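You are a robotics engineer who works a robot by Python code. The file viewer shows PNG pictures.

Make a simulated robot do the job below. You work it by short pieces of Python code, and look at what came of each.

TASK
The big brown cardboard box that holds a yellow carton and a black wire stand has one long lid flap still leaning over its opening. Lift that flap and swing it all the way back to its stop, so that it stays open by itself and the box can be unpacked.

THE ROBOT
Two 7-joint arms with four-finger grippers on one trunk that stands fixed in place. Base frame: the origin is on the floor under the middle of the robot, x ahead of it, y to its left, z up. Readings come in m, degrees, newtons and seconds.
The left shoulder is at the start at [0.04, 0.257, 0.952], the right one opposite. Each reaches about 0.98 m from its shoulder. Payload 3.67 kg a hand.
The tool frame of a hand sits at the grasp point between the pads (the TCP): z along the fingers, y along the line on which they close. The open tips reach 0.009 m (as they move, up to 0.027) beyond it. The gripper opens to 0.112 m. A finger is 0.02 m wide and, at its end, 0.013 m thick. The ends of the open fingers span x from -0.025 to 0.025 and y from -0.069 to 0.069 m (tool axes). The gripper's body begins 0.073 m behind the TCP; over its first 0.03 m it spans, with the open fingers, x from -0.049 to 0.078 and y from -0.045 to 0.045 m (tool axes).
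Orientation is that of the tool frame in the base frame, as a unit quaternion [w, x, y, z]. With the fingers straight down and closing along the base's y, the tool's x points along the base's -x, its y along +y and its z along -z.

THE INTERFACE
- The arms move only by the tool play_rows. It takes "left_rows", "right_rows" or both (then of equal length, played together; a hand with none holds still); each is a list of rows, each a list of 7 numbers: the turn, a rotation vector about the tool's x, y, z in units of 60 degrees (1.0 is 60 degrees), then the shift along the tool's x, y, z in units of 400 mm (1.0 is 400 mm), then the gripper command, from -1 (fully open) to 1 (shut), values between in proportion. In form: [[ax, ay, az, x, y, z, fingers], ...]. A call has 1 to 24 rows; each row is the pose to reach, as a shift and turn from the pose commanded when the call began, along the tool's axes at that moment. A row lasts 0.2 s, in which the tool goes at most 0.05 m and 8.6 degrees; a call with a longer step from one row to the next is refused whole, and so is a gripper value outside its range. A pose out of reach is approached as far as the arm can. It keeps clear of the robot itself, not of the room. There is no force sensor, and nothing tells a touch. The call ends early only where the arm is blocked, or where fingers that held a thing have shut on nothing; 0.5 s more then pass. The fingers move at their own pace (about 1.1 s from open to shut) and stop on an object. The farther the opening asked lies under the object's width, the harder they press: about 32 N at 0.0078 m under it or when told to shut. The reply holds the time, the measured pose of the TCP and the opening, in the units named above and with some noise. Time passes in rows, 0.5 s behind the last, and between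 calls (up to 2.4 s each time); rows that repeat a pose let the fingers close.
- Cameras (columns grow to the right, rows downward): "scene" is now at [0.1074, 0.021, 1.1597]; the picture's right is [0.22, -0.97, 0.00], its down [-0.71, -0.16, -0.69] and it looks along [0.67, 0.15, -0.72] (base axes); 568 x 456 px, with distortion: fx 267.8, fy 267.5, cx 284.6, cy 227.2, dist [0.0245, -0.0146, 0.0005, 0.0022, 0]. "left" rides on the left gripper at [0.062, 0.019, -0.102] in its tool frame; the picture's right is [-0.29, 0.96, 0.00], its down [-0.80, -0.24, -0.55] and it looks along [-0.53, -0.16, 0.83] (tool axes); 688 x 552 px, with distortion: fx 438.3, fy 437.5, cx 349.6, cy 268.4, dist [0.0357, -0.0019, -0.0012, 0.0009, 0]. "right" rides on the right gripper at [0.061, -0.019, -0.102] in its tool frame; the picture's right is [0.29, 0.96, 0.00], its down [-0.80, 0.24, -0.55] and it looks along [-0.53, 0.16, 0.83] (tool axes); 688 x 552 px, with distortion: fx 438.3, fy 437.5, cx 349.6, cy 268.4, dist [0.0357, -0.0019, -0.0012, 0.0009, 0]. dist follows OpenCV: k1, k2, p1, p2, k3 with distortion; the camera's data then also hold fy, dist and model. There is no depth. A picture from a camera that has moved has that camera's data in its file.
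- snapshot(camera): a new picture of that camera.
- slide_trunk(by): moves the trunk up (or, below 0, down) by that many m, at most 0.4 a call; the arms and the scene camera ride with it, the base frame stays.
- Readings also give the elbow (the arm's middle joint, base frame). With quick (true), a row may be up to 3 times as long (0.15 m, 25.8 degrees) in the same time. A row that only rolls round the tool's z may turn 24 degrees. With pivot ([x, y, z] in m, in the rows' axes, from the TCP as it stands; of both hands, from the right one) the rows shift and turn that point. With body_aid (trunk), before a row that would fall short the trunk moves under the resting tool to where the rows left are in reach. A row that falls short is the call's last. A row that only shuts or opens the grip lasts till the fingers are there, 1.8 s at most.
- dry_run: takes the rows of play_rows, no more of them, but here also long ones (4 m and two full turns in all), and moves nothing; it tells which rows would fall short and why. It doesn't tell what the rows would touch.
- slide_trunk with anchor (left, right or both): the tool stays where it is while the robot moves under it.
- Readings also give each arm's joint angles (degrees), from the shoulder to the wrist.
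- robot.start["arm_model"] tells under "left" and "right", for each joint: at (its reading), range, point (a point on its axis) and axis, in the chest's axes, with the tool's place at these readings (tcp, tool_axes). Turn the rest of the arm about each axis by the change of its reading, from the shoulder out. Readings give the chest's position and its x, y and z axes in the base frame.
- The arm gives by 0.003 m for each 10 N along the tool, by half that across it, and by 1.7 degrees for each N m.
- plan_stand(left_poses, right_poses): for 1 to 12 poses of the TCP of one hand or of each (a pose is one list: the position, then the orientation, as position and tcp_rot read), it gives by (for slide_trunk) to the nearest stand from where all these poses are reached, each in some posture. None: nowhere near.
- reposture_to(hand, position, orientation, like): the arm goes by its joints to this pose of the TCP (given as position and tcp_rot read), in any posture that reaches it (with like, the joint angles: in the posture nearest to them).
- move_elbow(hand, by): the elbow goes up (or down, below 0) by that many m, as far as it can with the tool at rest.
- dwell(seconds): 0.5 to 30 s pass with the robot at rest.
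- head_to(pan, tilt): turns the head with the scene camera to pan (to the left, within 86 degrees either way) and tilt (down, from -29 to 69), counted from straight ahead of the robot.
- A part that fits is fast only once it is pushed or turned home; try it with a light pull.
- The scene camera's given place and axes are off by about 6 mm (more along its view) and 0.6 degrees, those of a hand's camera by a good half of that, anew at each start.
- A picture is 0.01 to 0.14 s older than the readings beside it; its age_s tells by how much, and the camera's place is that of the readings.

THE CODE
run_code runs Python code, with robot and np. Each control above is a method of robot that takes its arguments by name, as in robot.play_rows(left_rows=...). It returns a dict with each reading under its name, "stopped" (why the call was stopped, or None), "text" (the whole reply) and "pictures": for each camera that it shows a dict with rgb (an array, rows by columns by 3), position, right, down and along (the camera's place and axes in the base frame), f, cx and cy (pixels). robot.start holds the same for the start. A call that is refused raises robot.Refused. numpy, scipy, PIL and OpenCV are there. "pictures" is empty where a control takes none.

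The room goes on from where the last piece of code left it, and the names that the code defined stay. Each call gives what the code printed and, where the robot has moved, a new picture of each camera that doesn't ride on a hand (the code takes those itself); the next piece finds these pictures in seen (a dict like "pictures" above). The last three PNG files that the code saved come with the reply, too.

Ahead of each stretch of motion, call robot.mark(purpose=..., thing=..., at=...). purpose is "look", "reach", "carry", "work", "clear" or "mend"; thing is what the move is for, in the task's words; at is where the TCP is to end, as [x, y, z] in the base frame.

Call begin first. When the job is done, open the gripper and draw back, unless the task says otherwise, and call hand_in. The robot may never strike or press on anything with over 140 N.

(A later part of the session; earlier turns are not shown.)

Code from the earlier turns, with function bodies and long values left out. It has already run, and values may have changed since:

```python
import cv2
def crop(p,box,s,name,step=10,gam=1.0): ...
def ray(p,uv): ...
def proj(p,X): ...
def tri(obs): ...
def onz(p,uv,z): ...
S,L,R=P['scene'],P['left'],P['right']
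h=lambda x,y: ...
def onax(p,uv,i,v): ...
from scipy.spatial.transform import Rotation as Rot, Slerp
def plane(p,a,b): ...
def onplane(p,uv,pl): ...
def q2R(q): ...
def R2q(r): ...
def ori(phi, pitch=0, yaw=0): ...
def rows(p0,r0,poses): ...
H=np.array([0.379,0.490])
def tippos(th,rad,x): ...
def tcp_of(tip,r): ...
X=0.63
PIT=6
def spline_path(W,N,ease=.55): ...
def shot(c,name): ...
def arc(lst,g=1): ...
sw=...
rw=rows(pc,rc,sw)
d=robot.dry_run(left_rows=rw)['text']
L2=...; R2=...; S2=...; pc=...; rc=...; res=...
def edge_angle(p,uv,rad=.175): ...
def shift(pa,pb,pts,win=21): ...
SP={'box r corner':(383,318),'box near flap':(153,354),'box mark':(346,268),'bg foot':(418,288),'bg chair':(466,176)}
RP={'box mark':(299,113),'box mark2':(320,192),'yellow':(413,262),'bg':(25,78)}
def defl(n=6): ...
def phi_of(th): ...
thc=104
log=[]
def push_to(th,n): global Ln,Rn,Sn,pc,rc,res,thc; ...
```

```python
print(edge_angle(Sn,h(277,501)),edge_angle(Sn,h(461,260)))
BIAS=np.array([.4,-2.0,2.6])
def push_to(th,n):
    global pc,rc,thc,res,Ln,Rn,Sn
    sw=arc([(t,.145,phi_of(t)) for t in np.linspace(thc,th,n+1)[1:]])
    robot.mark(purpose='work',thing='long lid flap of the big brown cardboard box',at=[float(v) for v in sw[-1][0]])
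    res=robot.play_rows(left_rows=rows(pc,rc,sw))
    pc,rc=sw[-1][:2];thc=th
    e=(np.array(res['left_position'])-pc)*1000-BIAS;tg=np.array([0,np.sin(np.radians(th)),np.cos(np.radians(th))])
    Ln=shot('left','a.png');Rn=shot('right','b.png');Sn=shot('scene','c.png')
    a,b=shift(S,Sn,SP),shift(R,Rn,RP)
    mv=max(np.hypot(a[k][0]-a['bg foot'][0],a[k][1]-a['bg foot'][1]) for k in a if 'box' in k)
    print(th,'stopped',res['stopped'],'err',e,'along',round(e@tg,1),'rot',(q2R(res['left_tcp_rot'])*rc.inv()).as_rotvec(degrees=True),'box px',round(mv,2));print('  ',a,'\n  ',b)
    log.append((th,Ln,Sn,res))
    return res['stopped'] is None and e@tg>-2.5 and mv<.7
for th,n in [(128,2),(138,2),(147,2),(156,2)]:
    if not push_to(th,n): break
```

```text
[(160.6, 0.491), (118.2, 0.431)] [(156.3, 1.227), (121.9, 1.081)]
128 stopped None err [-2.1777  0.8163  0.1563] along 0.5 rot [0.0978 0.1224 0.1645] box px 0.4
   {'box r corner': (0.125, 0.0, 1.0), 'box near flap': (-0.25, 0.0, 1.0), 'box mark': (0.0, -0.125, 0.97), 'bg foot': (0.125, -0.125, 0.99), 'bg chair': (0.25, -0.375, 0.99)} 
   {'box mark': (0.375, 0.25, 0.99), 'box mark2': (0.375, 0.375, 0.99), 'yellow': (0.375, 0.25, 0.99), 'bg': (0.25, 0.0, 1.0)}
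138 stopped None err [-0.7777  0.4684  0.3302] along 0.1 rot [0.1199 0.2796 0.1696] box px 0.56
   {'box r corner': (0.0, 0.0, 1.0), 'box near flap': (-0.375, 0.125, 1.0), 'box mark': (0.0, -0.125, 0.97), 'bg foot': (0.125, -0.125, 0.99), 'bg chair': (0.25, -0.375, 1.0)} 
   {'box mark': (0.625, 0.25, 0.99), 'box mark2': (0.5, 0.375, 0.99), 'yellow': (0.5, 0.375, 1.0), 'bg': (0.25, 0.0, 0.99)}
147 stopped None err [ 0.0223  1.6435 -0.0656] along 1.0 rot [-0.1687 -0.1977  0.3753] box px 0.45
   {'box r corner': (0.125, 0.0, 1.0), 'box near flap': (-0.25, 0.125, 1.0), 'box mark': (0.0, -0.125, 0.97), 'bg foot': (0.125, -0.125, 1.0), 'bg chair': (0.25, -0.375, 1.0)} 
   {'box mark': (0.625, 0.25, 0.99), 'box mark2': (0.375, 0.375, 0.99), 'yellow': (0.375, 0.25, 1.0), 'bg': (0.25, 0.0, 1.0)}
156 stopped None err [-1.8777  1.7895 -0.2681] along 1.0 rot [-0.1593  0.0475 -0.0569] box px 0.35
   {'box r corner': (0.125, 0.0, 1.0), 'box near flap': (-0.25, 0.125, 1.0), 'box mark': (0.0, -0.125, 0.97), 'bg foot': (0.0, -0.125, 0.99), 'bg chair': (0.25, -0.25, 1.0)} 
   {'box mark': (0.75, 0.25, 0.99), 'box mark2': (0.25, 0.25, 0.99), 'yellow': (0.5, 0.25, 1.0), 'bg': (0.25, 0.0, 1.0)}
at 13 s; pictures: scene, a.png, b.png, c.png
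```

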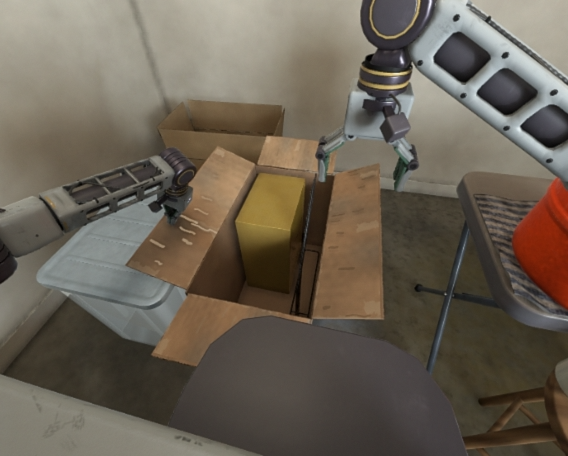

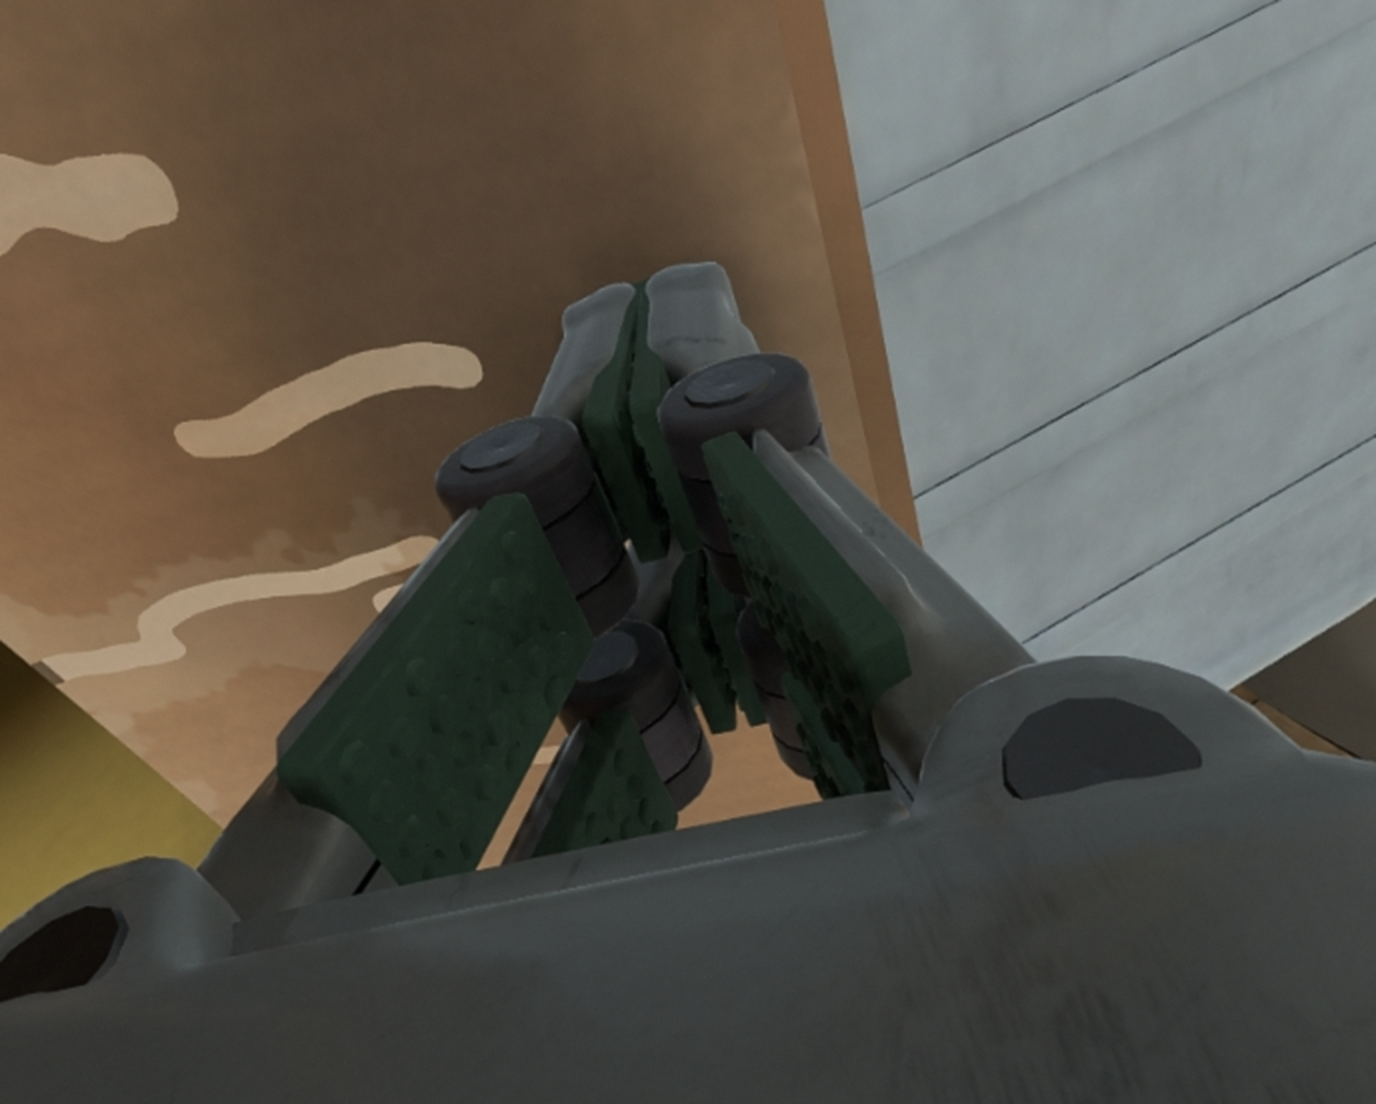

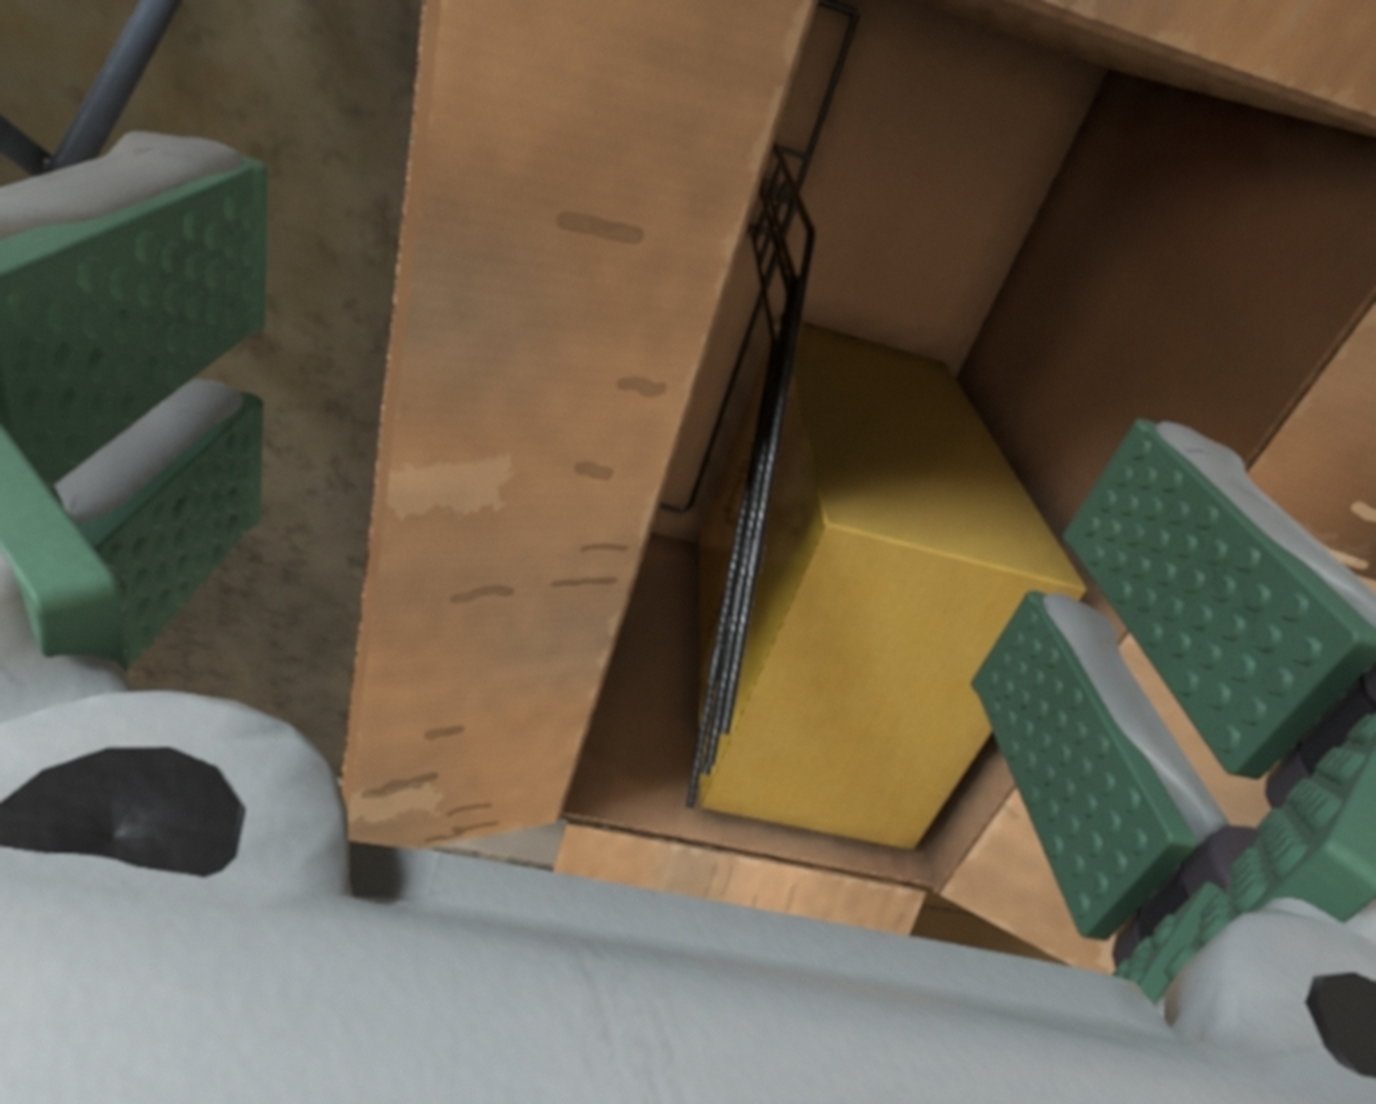

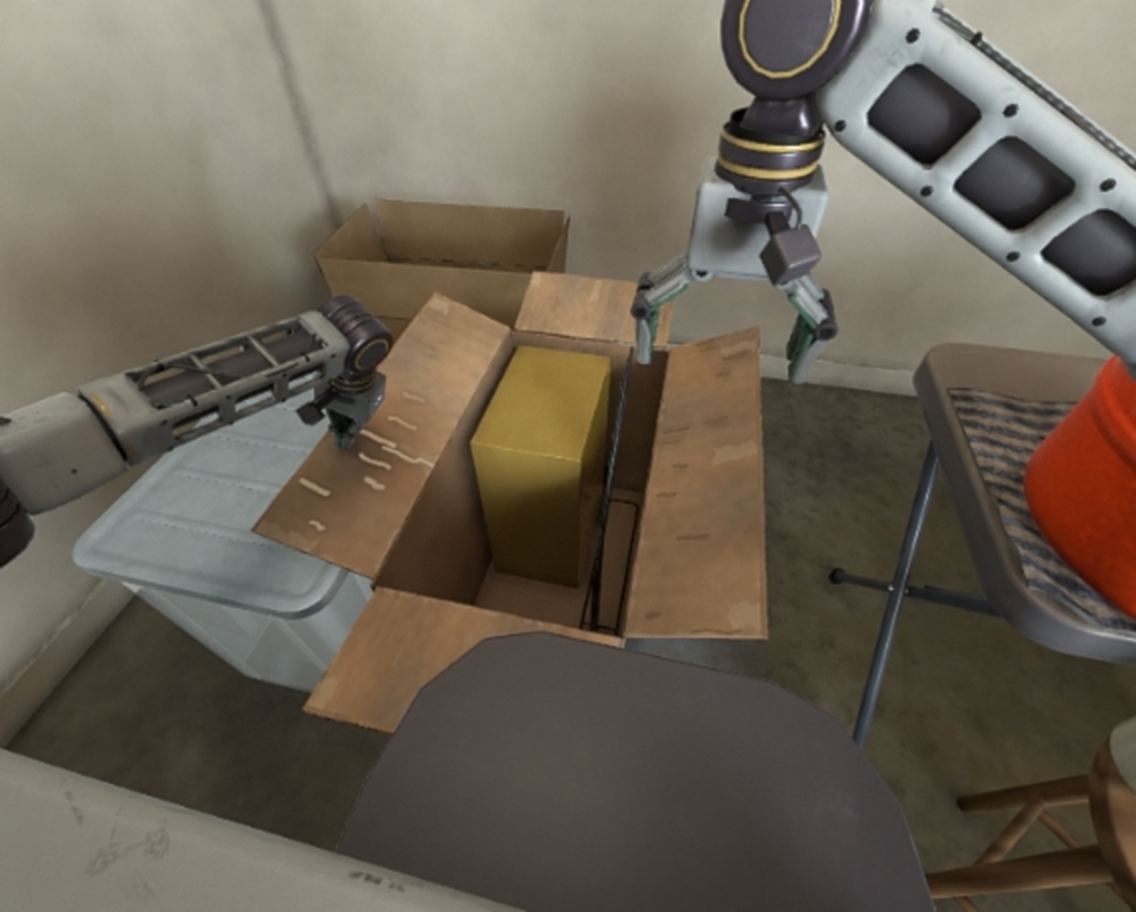

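```python
from scipy.optimize import minimize_scalar
def corner_angle(p,uv,x):
    r=minimize_scalar(lambda t:np.linalg.norm(proj(p,tippos(t,.175,x))[0]-uv),bounds=(90,200),method='bounded');return round(r.x,1),round(r.fun,2)
print(corner_angle(Sn,h(252,529),.431),corner_angle(Sn,h(436,292),1.078))
for th,n in [(163,2),(170,2),(176,2),(181,2)]:
    if not push_to(th,n): break
print(res['text'])
```

```text
(np.float64(155.7), np.float64(0.85)) (np.float64(156.7), np.float64(0.17))
163 stopped None err [-1.0777  2.7712  0.3041] along 0.5 rot [-0.027   0.1559  0.0791] box px 0.45
   {'box r corner': (0.125, 0.0, 1.0), 'box near flap': (-0.25, 0.125, 1.0), 'box mark': (0.0, -0.125, 0.97), 'bg foot': (0.125, -0.125, 1.0), 'bg chair': (0.25, -0.25, 1.0)} 
   {'box mark': (0.125, 0.125, 0.99), 'box mark2': (0.5, 0.375, 0.99), 'yellow': (0.5, 0.25, 1.0), 'bg': (0.25, 0.0, 0.99)}
170 stopped None err [-1.0777  1.0006  1.8832] along -1.7 rot [-0.1434  0.2108 -0.0682] box px 0.5
   {'box r corner': (0.0, 0.375, 1.0), 'box near flap': (0.0, 0.125, 0.99), 'box mark': (0.0, 0.0, 0.97), 'bg foot': (0.0, -0.125, 1.0), 'bg chair': (0.125, -0.125, 1.0)} 
   {'box mark': (0.5, 0.25, 0.99), 'box mark2': (0.5, 0.375, 0.99), 'yellow': (0.5, 0.375, 1.0), 'bg': (0.125, 0.0, 0.98)}
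176 stopped None err [-0.1777  1.2743  0.9224] along -0.8 rot [-0.1895 -0.0291  0.1141] box px 0.5
   {'box r corner': (0.0, 0.375, 1.0), 'box near flap': (0.0, 0.125, 0.99), 'box mark': (0.125, 0.0, 0.97), 'bg foot': (0.0, -0.125, 1.0), 'bg chair': (0.125, -0.125, 1.0)} 
   {'box mark': (0.75, 0.25, 0.99), 'box mark2': (0.625, 0.375, 0.99), 'yellow': (0.5, 0.25, 1.0), 'bg': (0.25, 0.0, 1.0)}
181 stopped None err [1.4223 0.5182 1.2761] along -1.3 rot [ 0.1544  0.1141 -0.0499] box px 0.28
   {'box r corner': (-0.125, 0.25, 1.0), 'box near flap': (-0.125, 0.25, 1.0), 'box mark': (0.0, 0.0, 0.98), 'bg foot': (0.0, 0.0, 1.0), 'bg chair': (-0.125, 0.0, 1.0)} 
   {'box mark': (0.75, 0.375, 0.99), 'box mark2': (0.625, 0.375, 0.99), 'yellow': (0.5, 0.25, 1.0), 'bg': (0.625, -0.125, 0.99)}
clock: 15.8
left_position: [0.629, 0.516, 0.5174]
left_tcp_rot: [0.051, 0.007, 0.991, 0.123]
left_grip_width: 0.0
left_joint angles: [55.5, 57.5, -69.8, 74.8, 59.2, -74.5, 19.1]
left_elbow: [0.224, 0.5366, 0.8422]
right_position: [0.5067, -0.0179, 0.8927]
right_tcp_rot: [-0.001, 0.001, 1.0, -0.001]
right_grip_width: 0.1119
right_joint angles: [86.4, 21.8, -63.6, 97.5, 89.7, -115.3, 74.9]
right_elbow: [0.3763, -0.3584, 0.945]
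left joints allow a turn about the tool's z of: [190.0, -160.0]
trunk travel left (down, up): [-0.074, 0.44]
chest position: [0.005, 0.0019, 0.951]
chest axes: [[1.0, -0.0001, -0.0044], [0.0001, 1.0, -0.0012], [0.0044, 0.0012, 1.0]]
head pan, tilt: [12.9, 46.1]
at 16 s; pictures: scene, a.png, b.png, c.png
```

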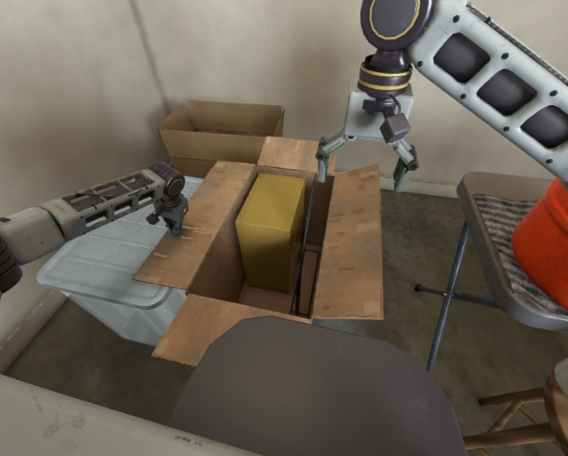

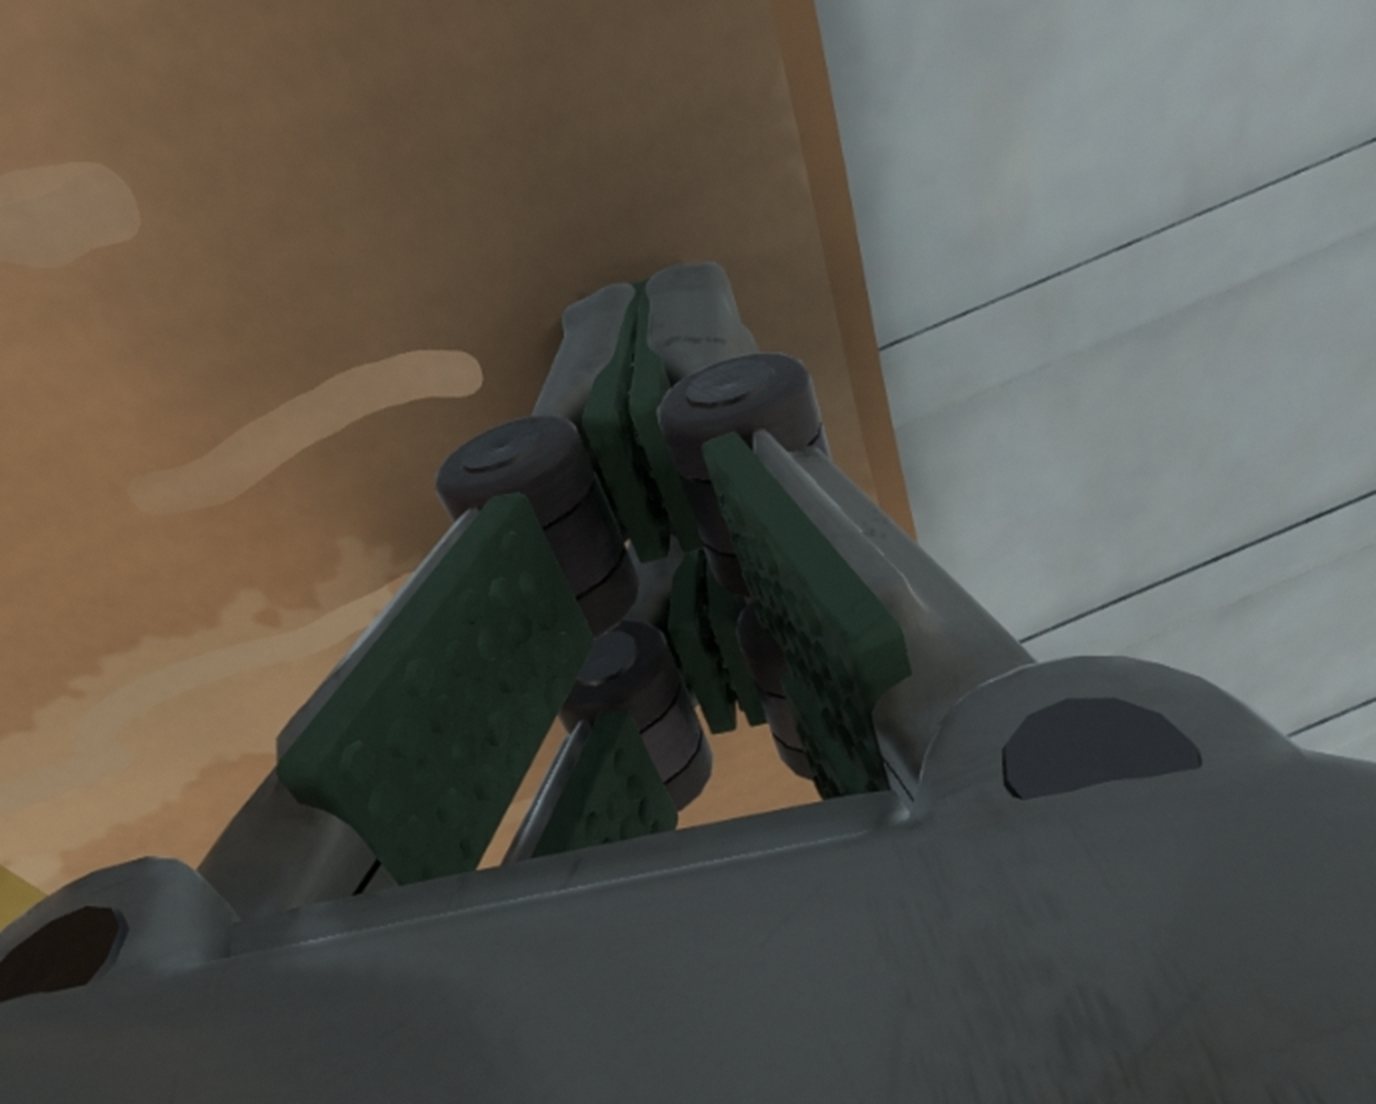

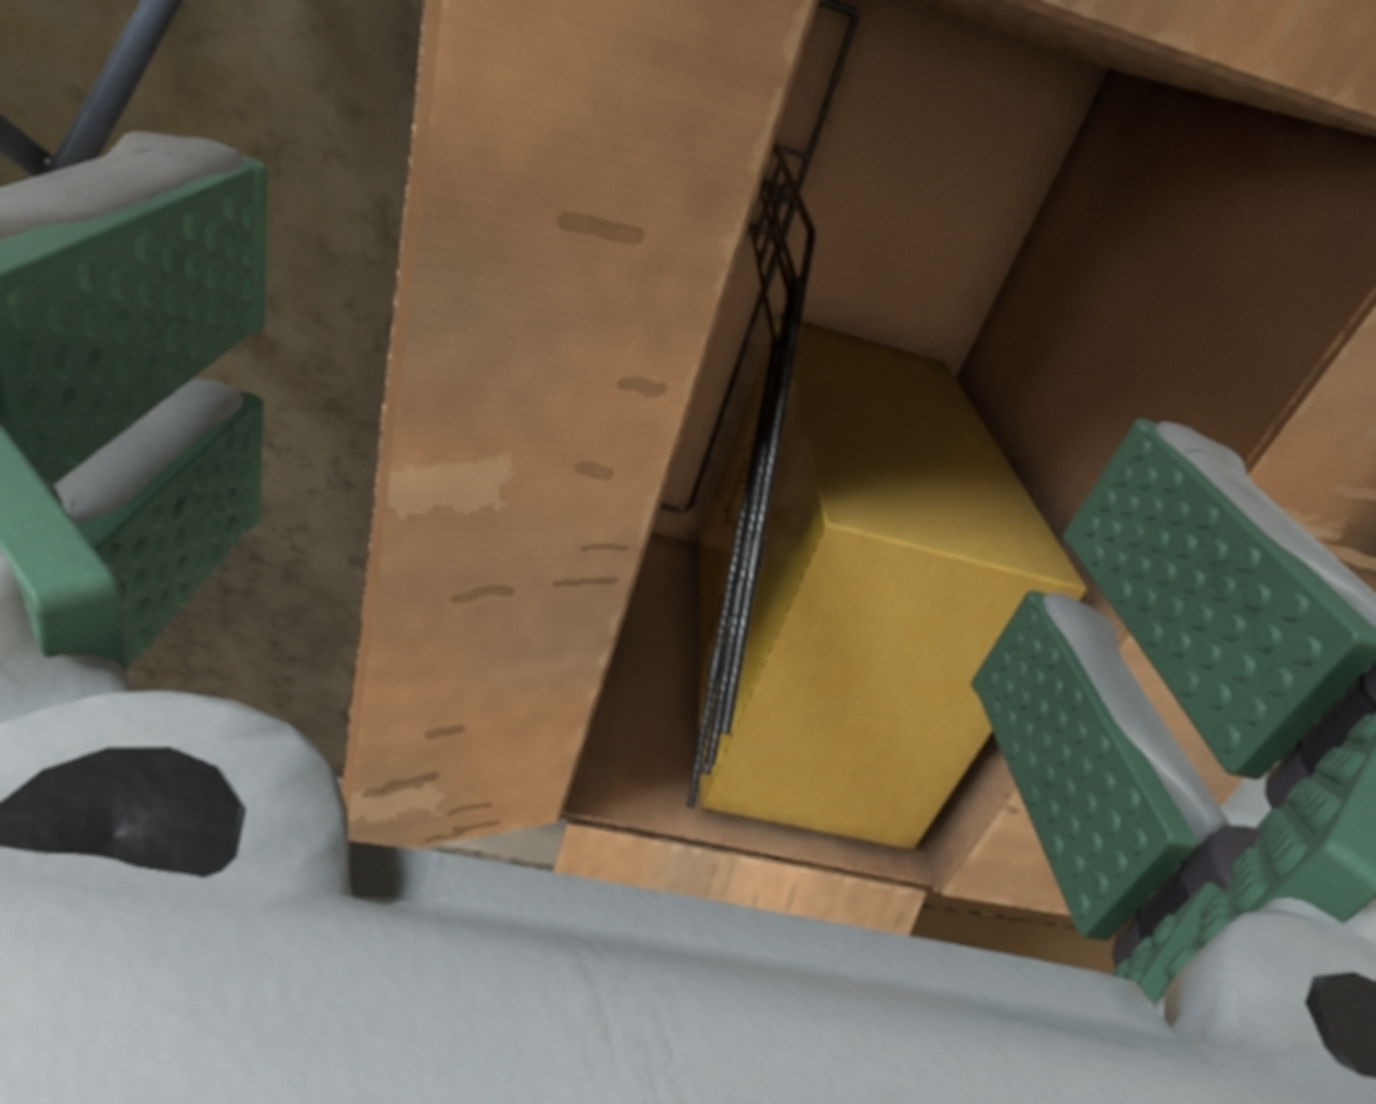

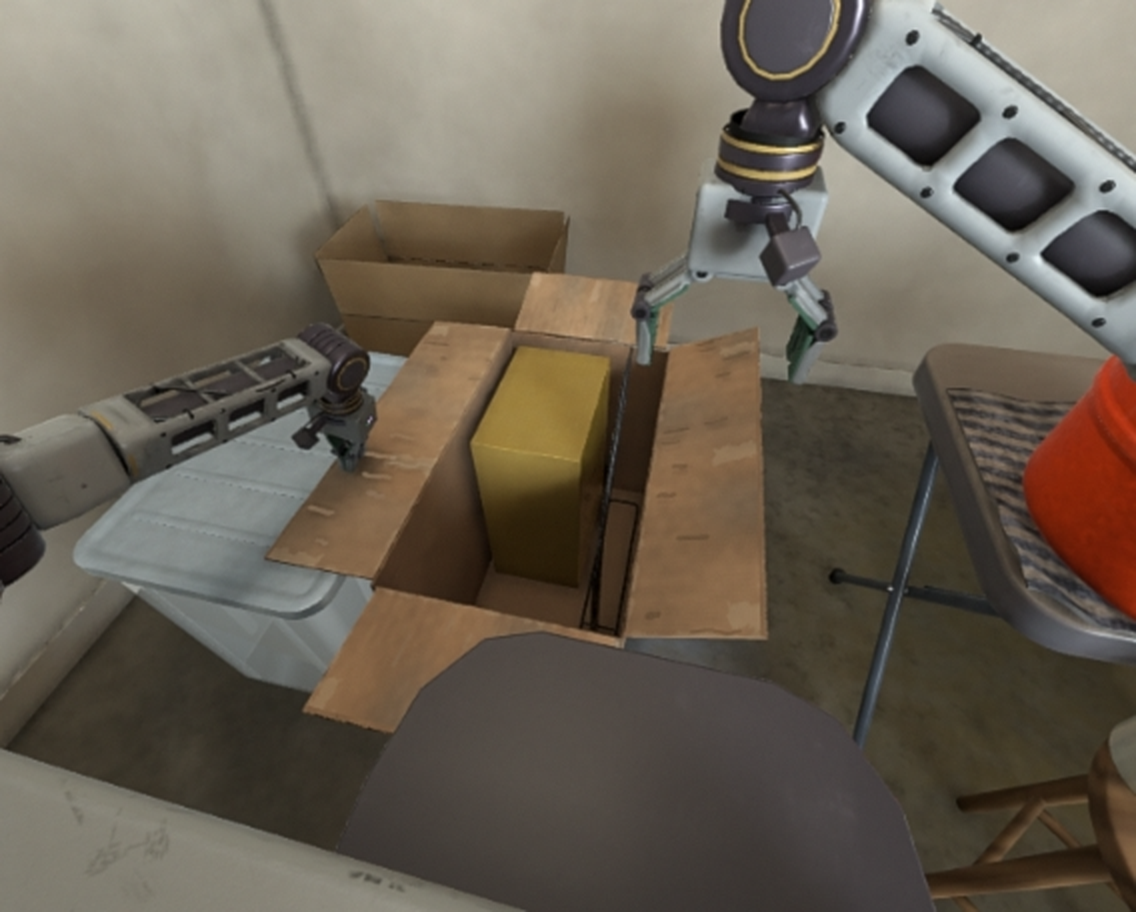

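```python
print(corner_angle(Sn,h(266,558),.431),corner_angle(Sn,h(434,322),1.078))
L156=[l for l in log if l[0]==156][0][1]
for z in (.465,.47,.475,.48):
    print(z,'now',onz(Ln,h(885,347),z),onz(Ln,h(1370,142),z),'|',onz(Ln,h(1025,640),z)[0],' 156:',onz(L156,h(868,207),z)[0],onz(L156,h(920,495),z)[0],' start:',onz(L,h(900,344),z)[0],onz(L,h(950,471),z)[0])
print(tri([(Ln,h(482,375)),(Sn,h(362,459))]))
for th,l,s,r in log: print(th,r['chest position'],r['chest axes'][2],r['left_position'],r['left_joint angles'])
crop(Sn,(110,220,230,320),10,'a.png',gam=.8)
```

```text
(np.float64(182.2), np.float64(1.0)) (np.float64(181.5), np.float64(1.23))
0.465 now [0.6493 0.5666 0.465 ] [0.6491 0.6719 0.465 ] | 0.7527371038226347  156: 0.6472702197672593 0.7474866858923179  start: 0.6477485229613387 0.745497146852357
0.47 now [0.6463 0.5648 0.47  ] [0.6461 0.6666 0.47  ] | 0.7463035360397096  156: 0.6450392770822846 0.7428221233402947  start: 0.6455369049460762 0.7423300193171433
0.475 now [0.6433 0.563  0.475 ] [0.6431 0.6613 0.475 ] | 0.7398699682567843  156: 0.6428083343973099 0.7381575607882714  start: 0.6433252869308139 0.7391628917819296
0.48 now [0.6403 0.5611 0.48  ] [0.6401 0.656  0.48  ] | 0.733436400473859  156: 0.6405773917123351 0.7334929982362483  start: 0.6411136689155515 0.735995764246716
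(array([0.6136, 0.4934, 0.5105]), [0.0105, 0.0105])
119 [0.0037, 0.0018, 0.9515] [0.0048, 0.0015, 1.0] [0.6278, 0.4326, 0.6429] [65.9, 53.0, -74.2, 90.6, 44.4, -100.7, 32.4]
128 [0.0038, 0.0018, 0.9514] [0.005, 0.0015, 1.0] [0.6254, 0.4532, 0.63] [64.5, 55.1, -73.1, 89.5, 46.1, -97.1, 30.5]
138 [0.0038, 0.0017, 0.9515] [0.0049, 0.0014, 1.0] [0.6268, 0.4725, 0.6136] [62.8, 56.7, -72.1, 87.4, 47.9, -92.9, 28.6]
147 [0.0038, 0.0019, 0.9515] [0.0049, 0.0015, 1.0] [0.6276, 0.4886, 0.5957] [61.1, 57.8, -71.3, 85.5, 49.5, -88.8, 27.1]
156 [0.0038, 0.002, 0.9515] [0.0049, 0.0017, 1.0] [0.6257, 0.5007, 0.576] [59.2, 58.4, -70.5, 83.2, 51.5, -84.9, 24.9]
163 [0.0037, 0.002, 0.9515] [0.0049, 0.0017, 1.0] [0.6265, 0.5089, 0.5604] [57.9, 58.4, -69.9, 81.1, 53.2, -82.2, 23.4]
170 [0.0054, 0.0022, 0.9509] [0.0049, 0.0016, 1.0] [0.6265, 0.5125, 0.5452] [57.7, 58.5, -70.9, 78.8, 56.2, -78.7, 21.9]
176 [0.0054, 0.0022, 0.9509] [0.005, 0.0016, 1.0] [0.6274, 0.5157, 0.5295] [56.2, 58.3, -70.2, 76.8, 58.0, -75.9, 20.5]
181 [0.005, 0.0019, 0.951] [0.0044, 0.0012, 1.0] [0.629, 0.516, 0.5174] [55.5, 57.5, -69.8, 74.8, 59.2, -74.5, 19.1]
at 16 s; pictures: a.png
```

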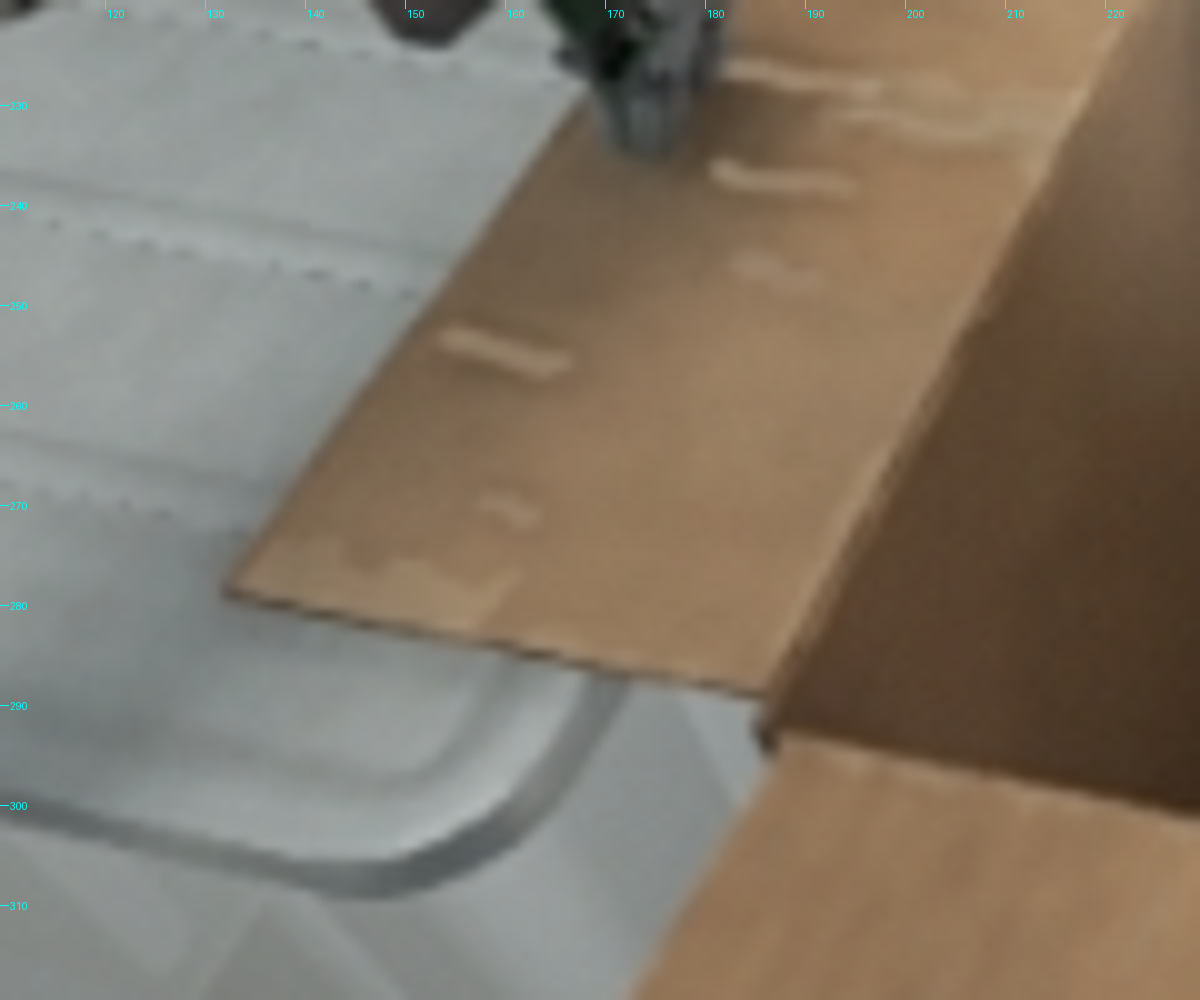

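```python
push_to(184,2)
print(res['left_position'])
crop(Sn,(110,220,230,320),10,'b.png',gam=.8)
```

```text
184 stopped None err [1.1223 1.0493 9.8602] along -9.9 rot [0.2627 0.213  0.0836] box px 0.28
   {'box r corner': (-0.25, 0.0, 1.0), 'box near flap': (0.125, 0.125, 1.0), 'box mark': (-0.125, 0.0, 0.97), 'bg foot': (0.0, 0.125, 1.0), 'bg chair': (-0.375, 0.125, 1.0)} 
   {'box mark': (0.625, 0.625, 0.99), 'box mark2': (0.625, 0.5, 0.99), 'yellow': (0.5, 0.25, 1.0), 'bg': (0.625, -0.125, 0.99)}
[0.6287, 0.5162, 0.5184]
at 17 s; pictures: scene, a.png, c.png, b.png
```

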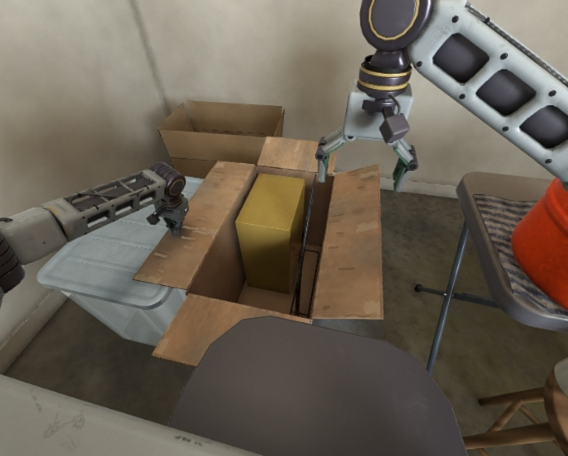

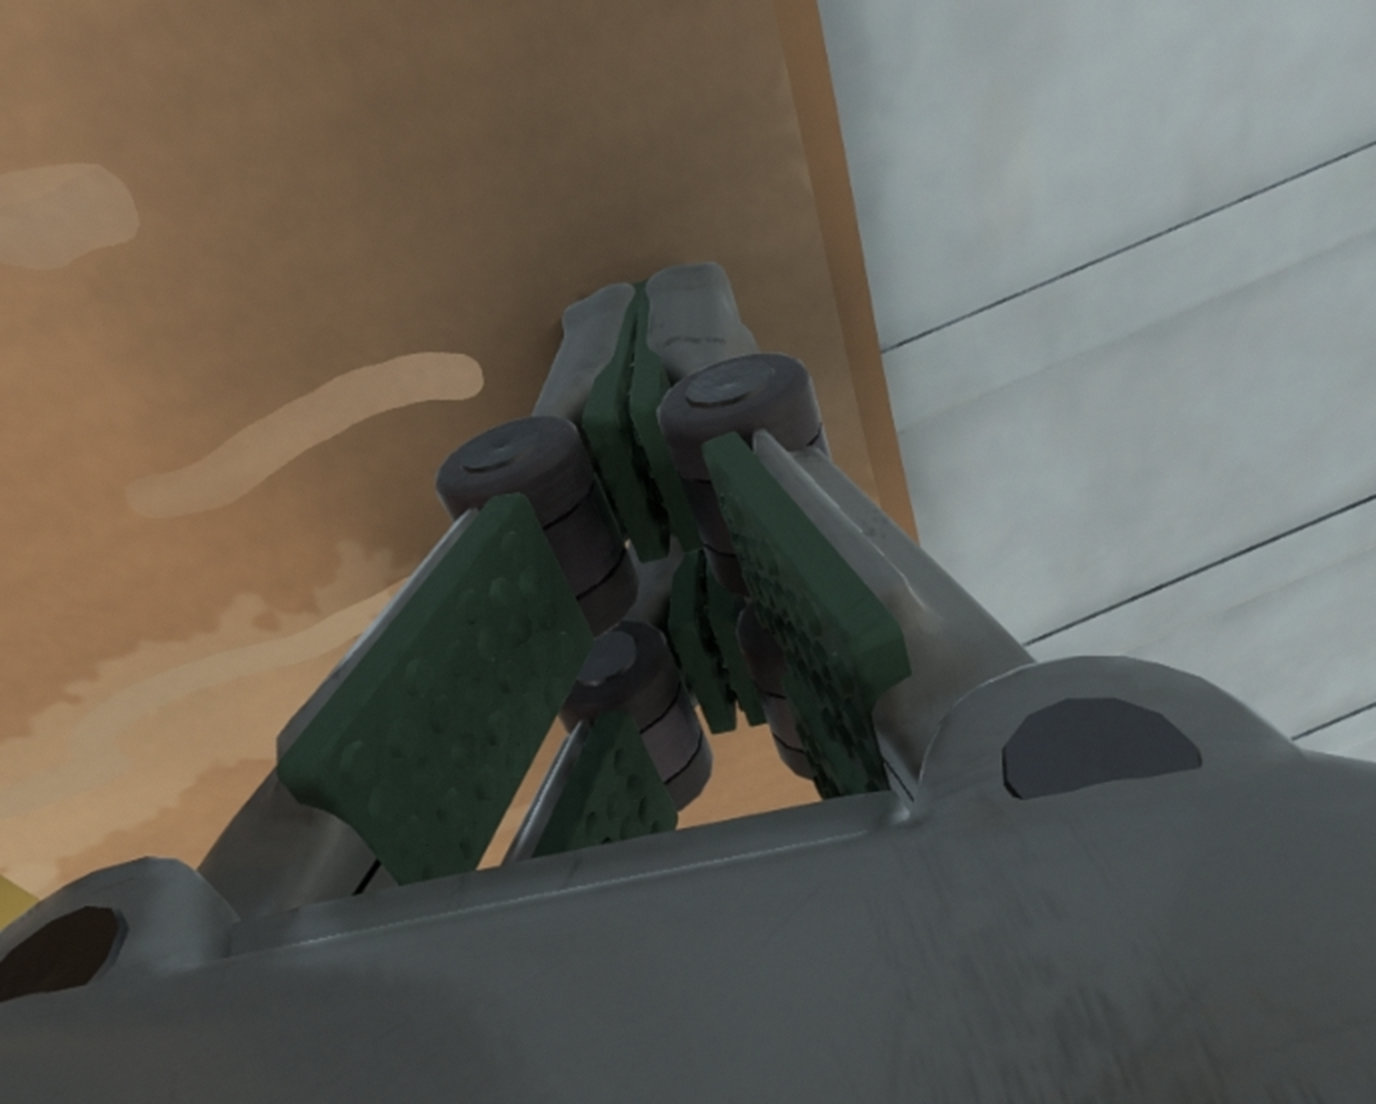

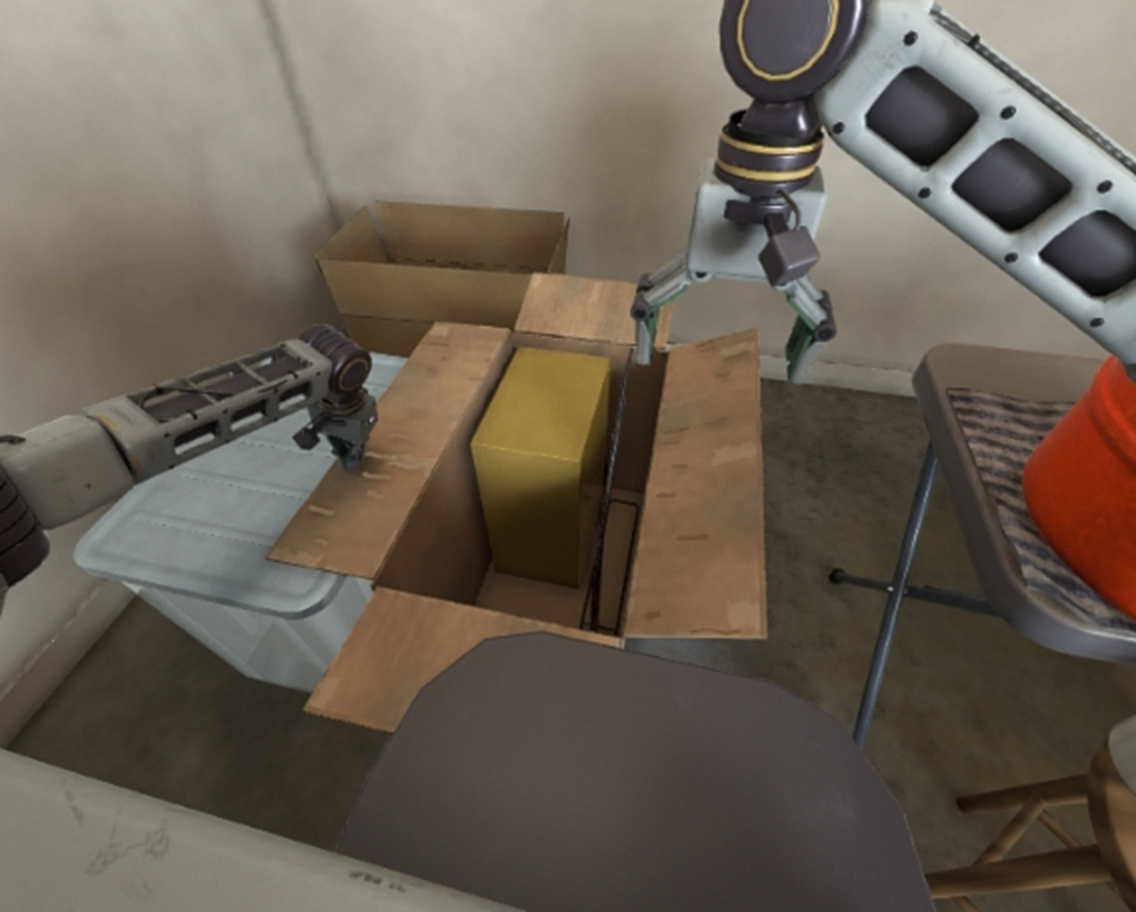

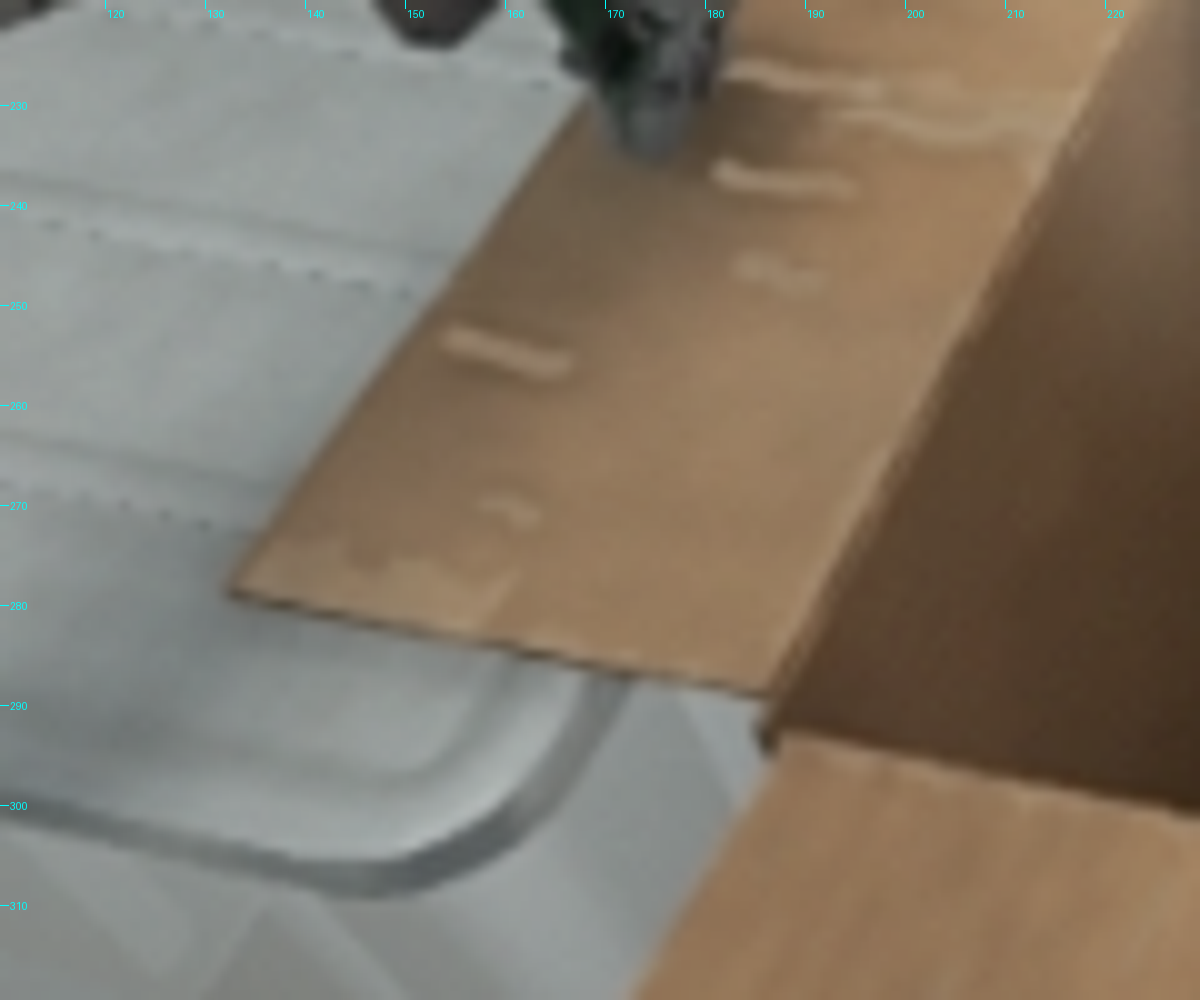

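```python
Sstop=Sn
pe=np.array([0.56,0.52,0.76]);N=9
up=[]
for i in range(1,N+1):
    t=i/N;u=.3*t+.7*(3*t*t-2*t**3)
    p=pc+(pe-pc)*np.array([u**1.6,u,u])
    up.append((p,ori(14*(1-u),PIT),1 if i<2 else max(-1,1-2*(i-1)/6)))
robot.mark(purpose='clear',thing='long lid flap of the big brown cardboard box',at=[float(v) for v in pe])
res=robot.play_rows(left_rows=rows(pc,rc,up));print(res['text'])
pc,rc=up[-1][:2]
Ln=shot('left','a.png');Sn=shot('scene','c.png')
FP={'flap near corner':(135,277),'flap far corner':(219,163),'bg':(418,288)}
print(shift(Sstop,Sn,FP));print(shift(S,Sn,SP))
```

```text
clock: 18.8
left_position: [0.5589, 0.5204, 0.7652]
left_tcp_rot: [0.052, 0.002, 0.999, 0.0]
left_grip_width: 0.112
left_joint angles: [65.1, 77.0, -56.4, 94.5, 83.5, -93.8, 15.1]
left_elbow: [0.1463, 0.594, 0.9258]
right_position: [0.508, -0.0181, 0.8912]
right_tcp_rot: [-0.001, 0.001, 1.0, -0.001]
right_grip_width: 0.1119
right_joint angles: [86.4, 21.8, -63.5, 97.5, 89.7, -115.3, 74.8]
right_elbow: [0.3758, -0.3591, 0.9439]
left joints allow a turn about the tool's z of: [180.0, -150.0]
trunk travel left (down, up): [-0.074, 0.44]
chest position: [0.0049, 0.0023, 0.9517]
chest axes: [[1.0, 0.0, -0.0045], [0.0, 1.0, -0.0019], [0.0045, 0.0019, 1.0]]
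head pan, tilt: [12.9, 46.1]
{'flap near corner': (0.125, 0.0, 0.86), 'flap far corner': (0.0, -0.375, 1.0), 'bg': (0.0, -0.125, 1.0)}
{'box r corner': (0.125, 0.25, 1.0), 'box near flap': (0.125, 0.0, 1.0), 'box mark': (0.125, 0.0, 0.98), 'bg foot': (0.0, 0.0, 1.0), 'bg chair': (0.0, 0.0, 1.0)}
at 19 s; pictures: scene, a.png, c.png
```

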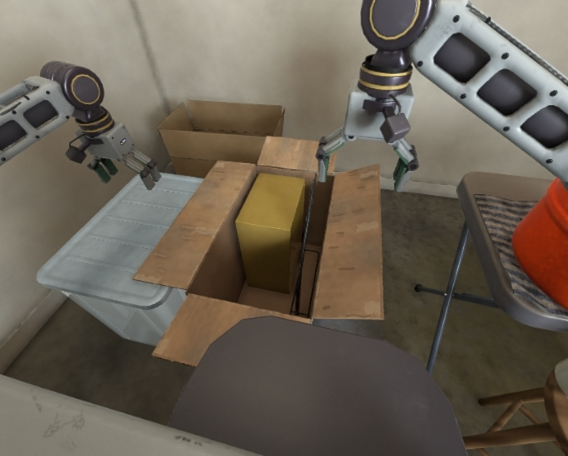

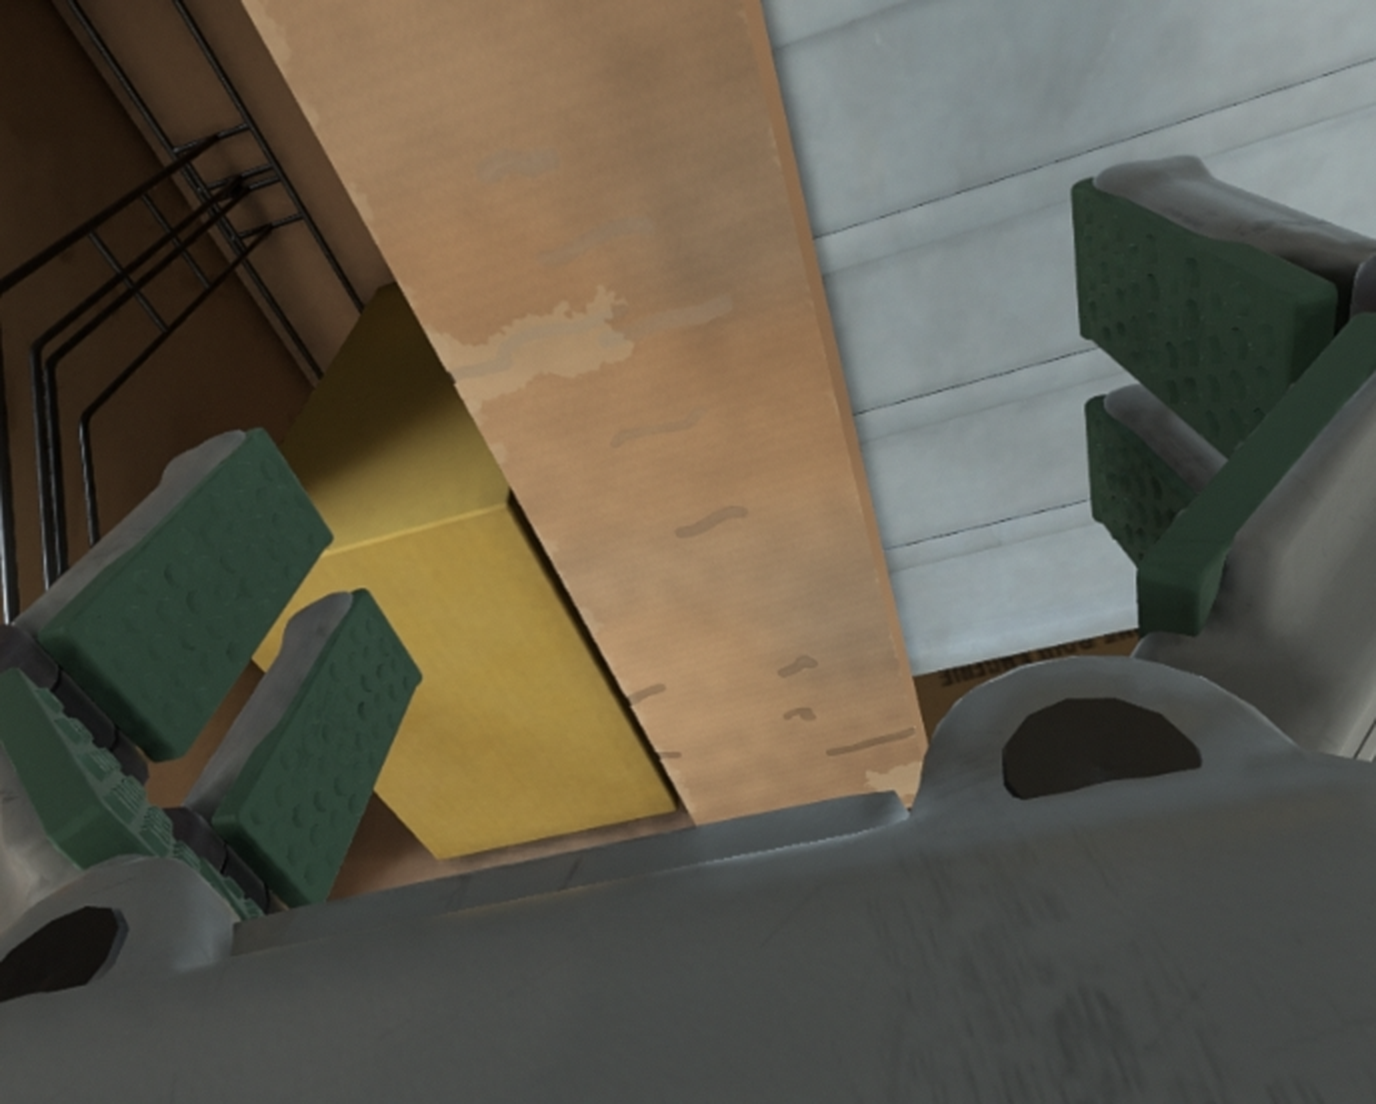

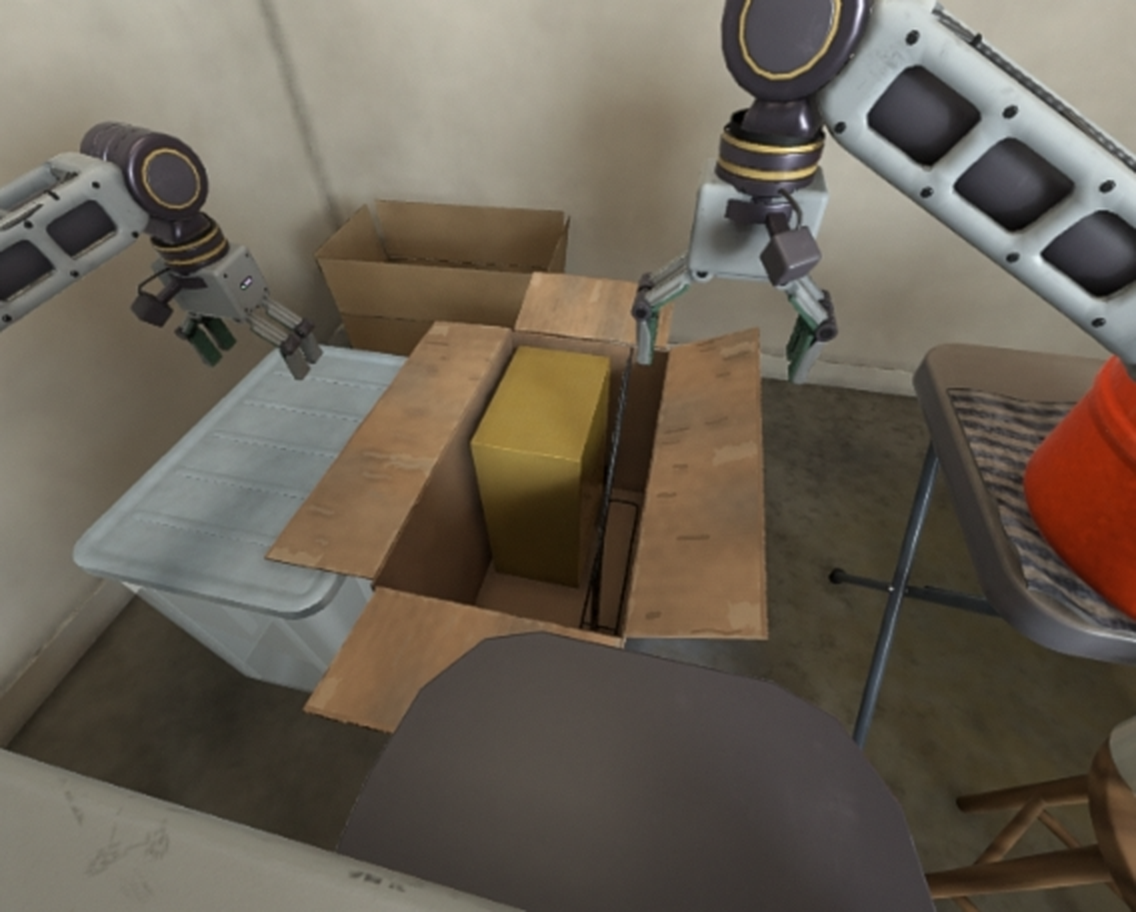

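Request:
hand_in()

```text
Handed in.
```

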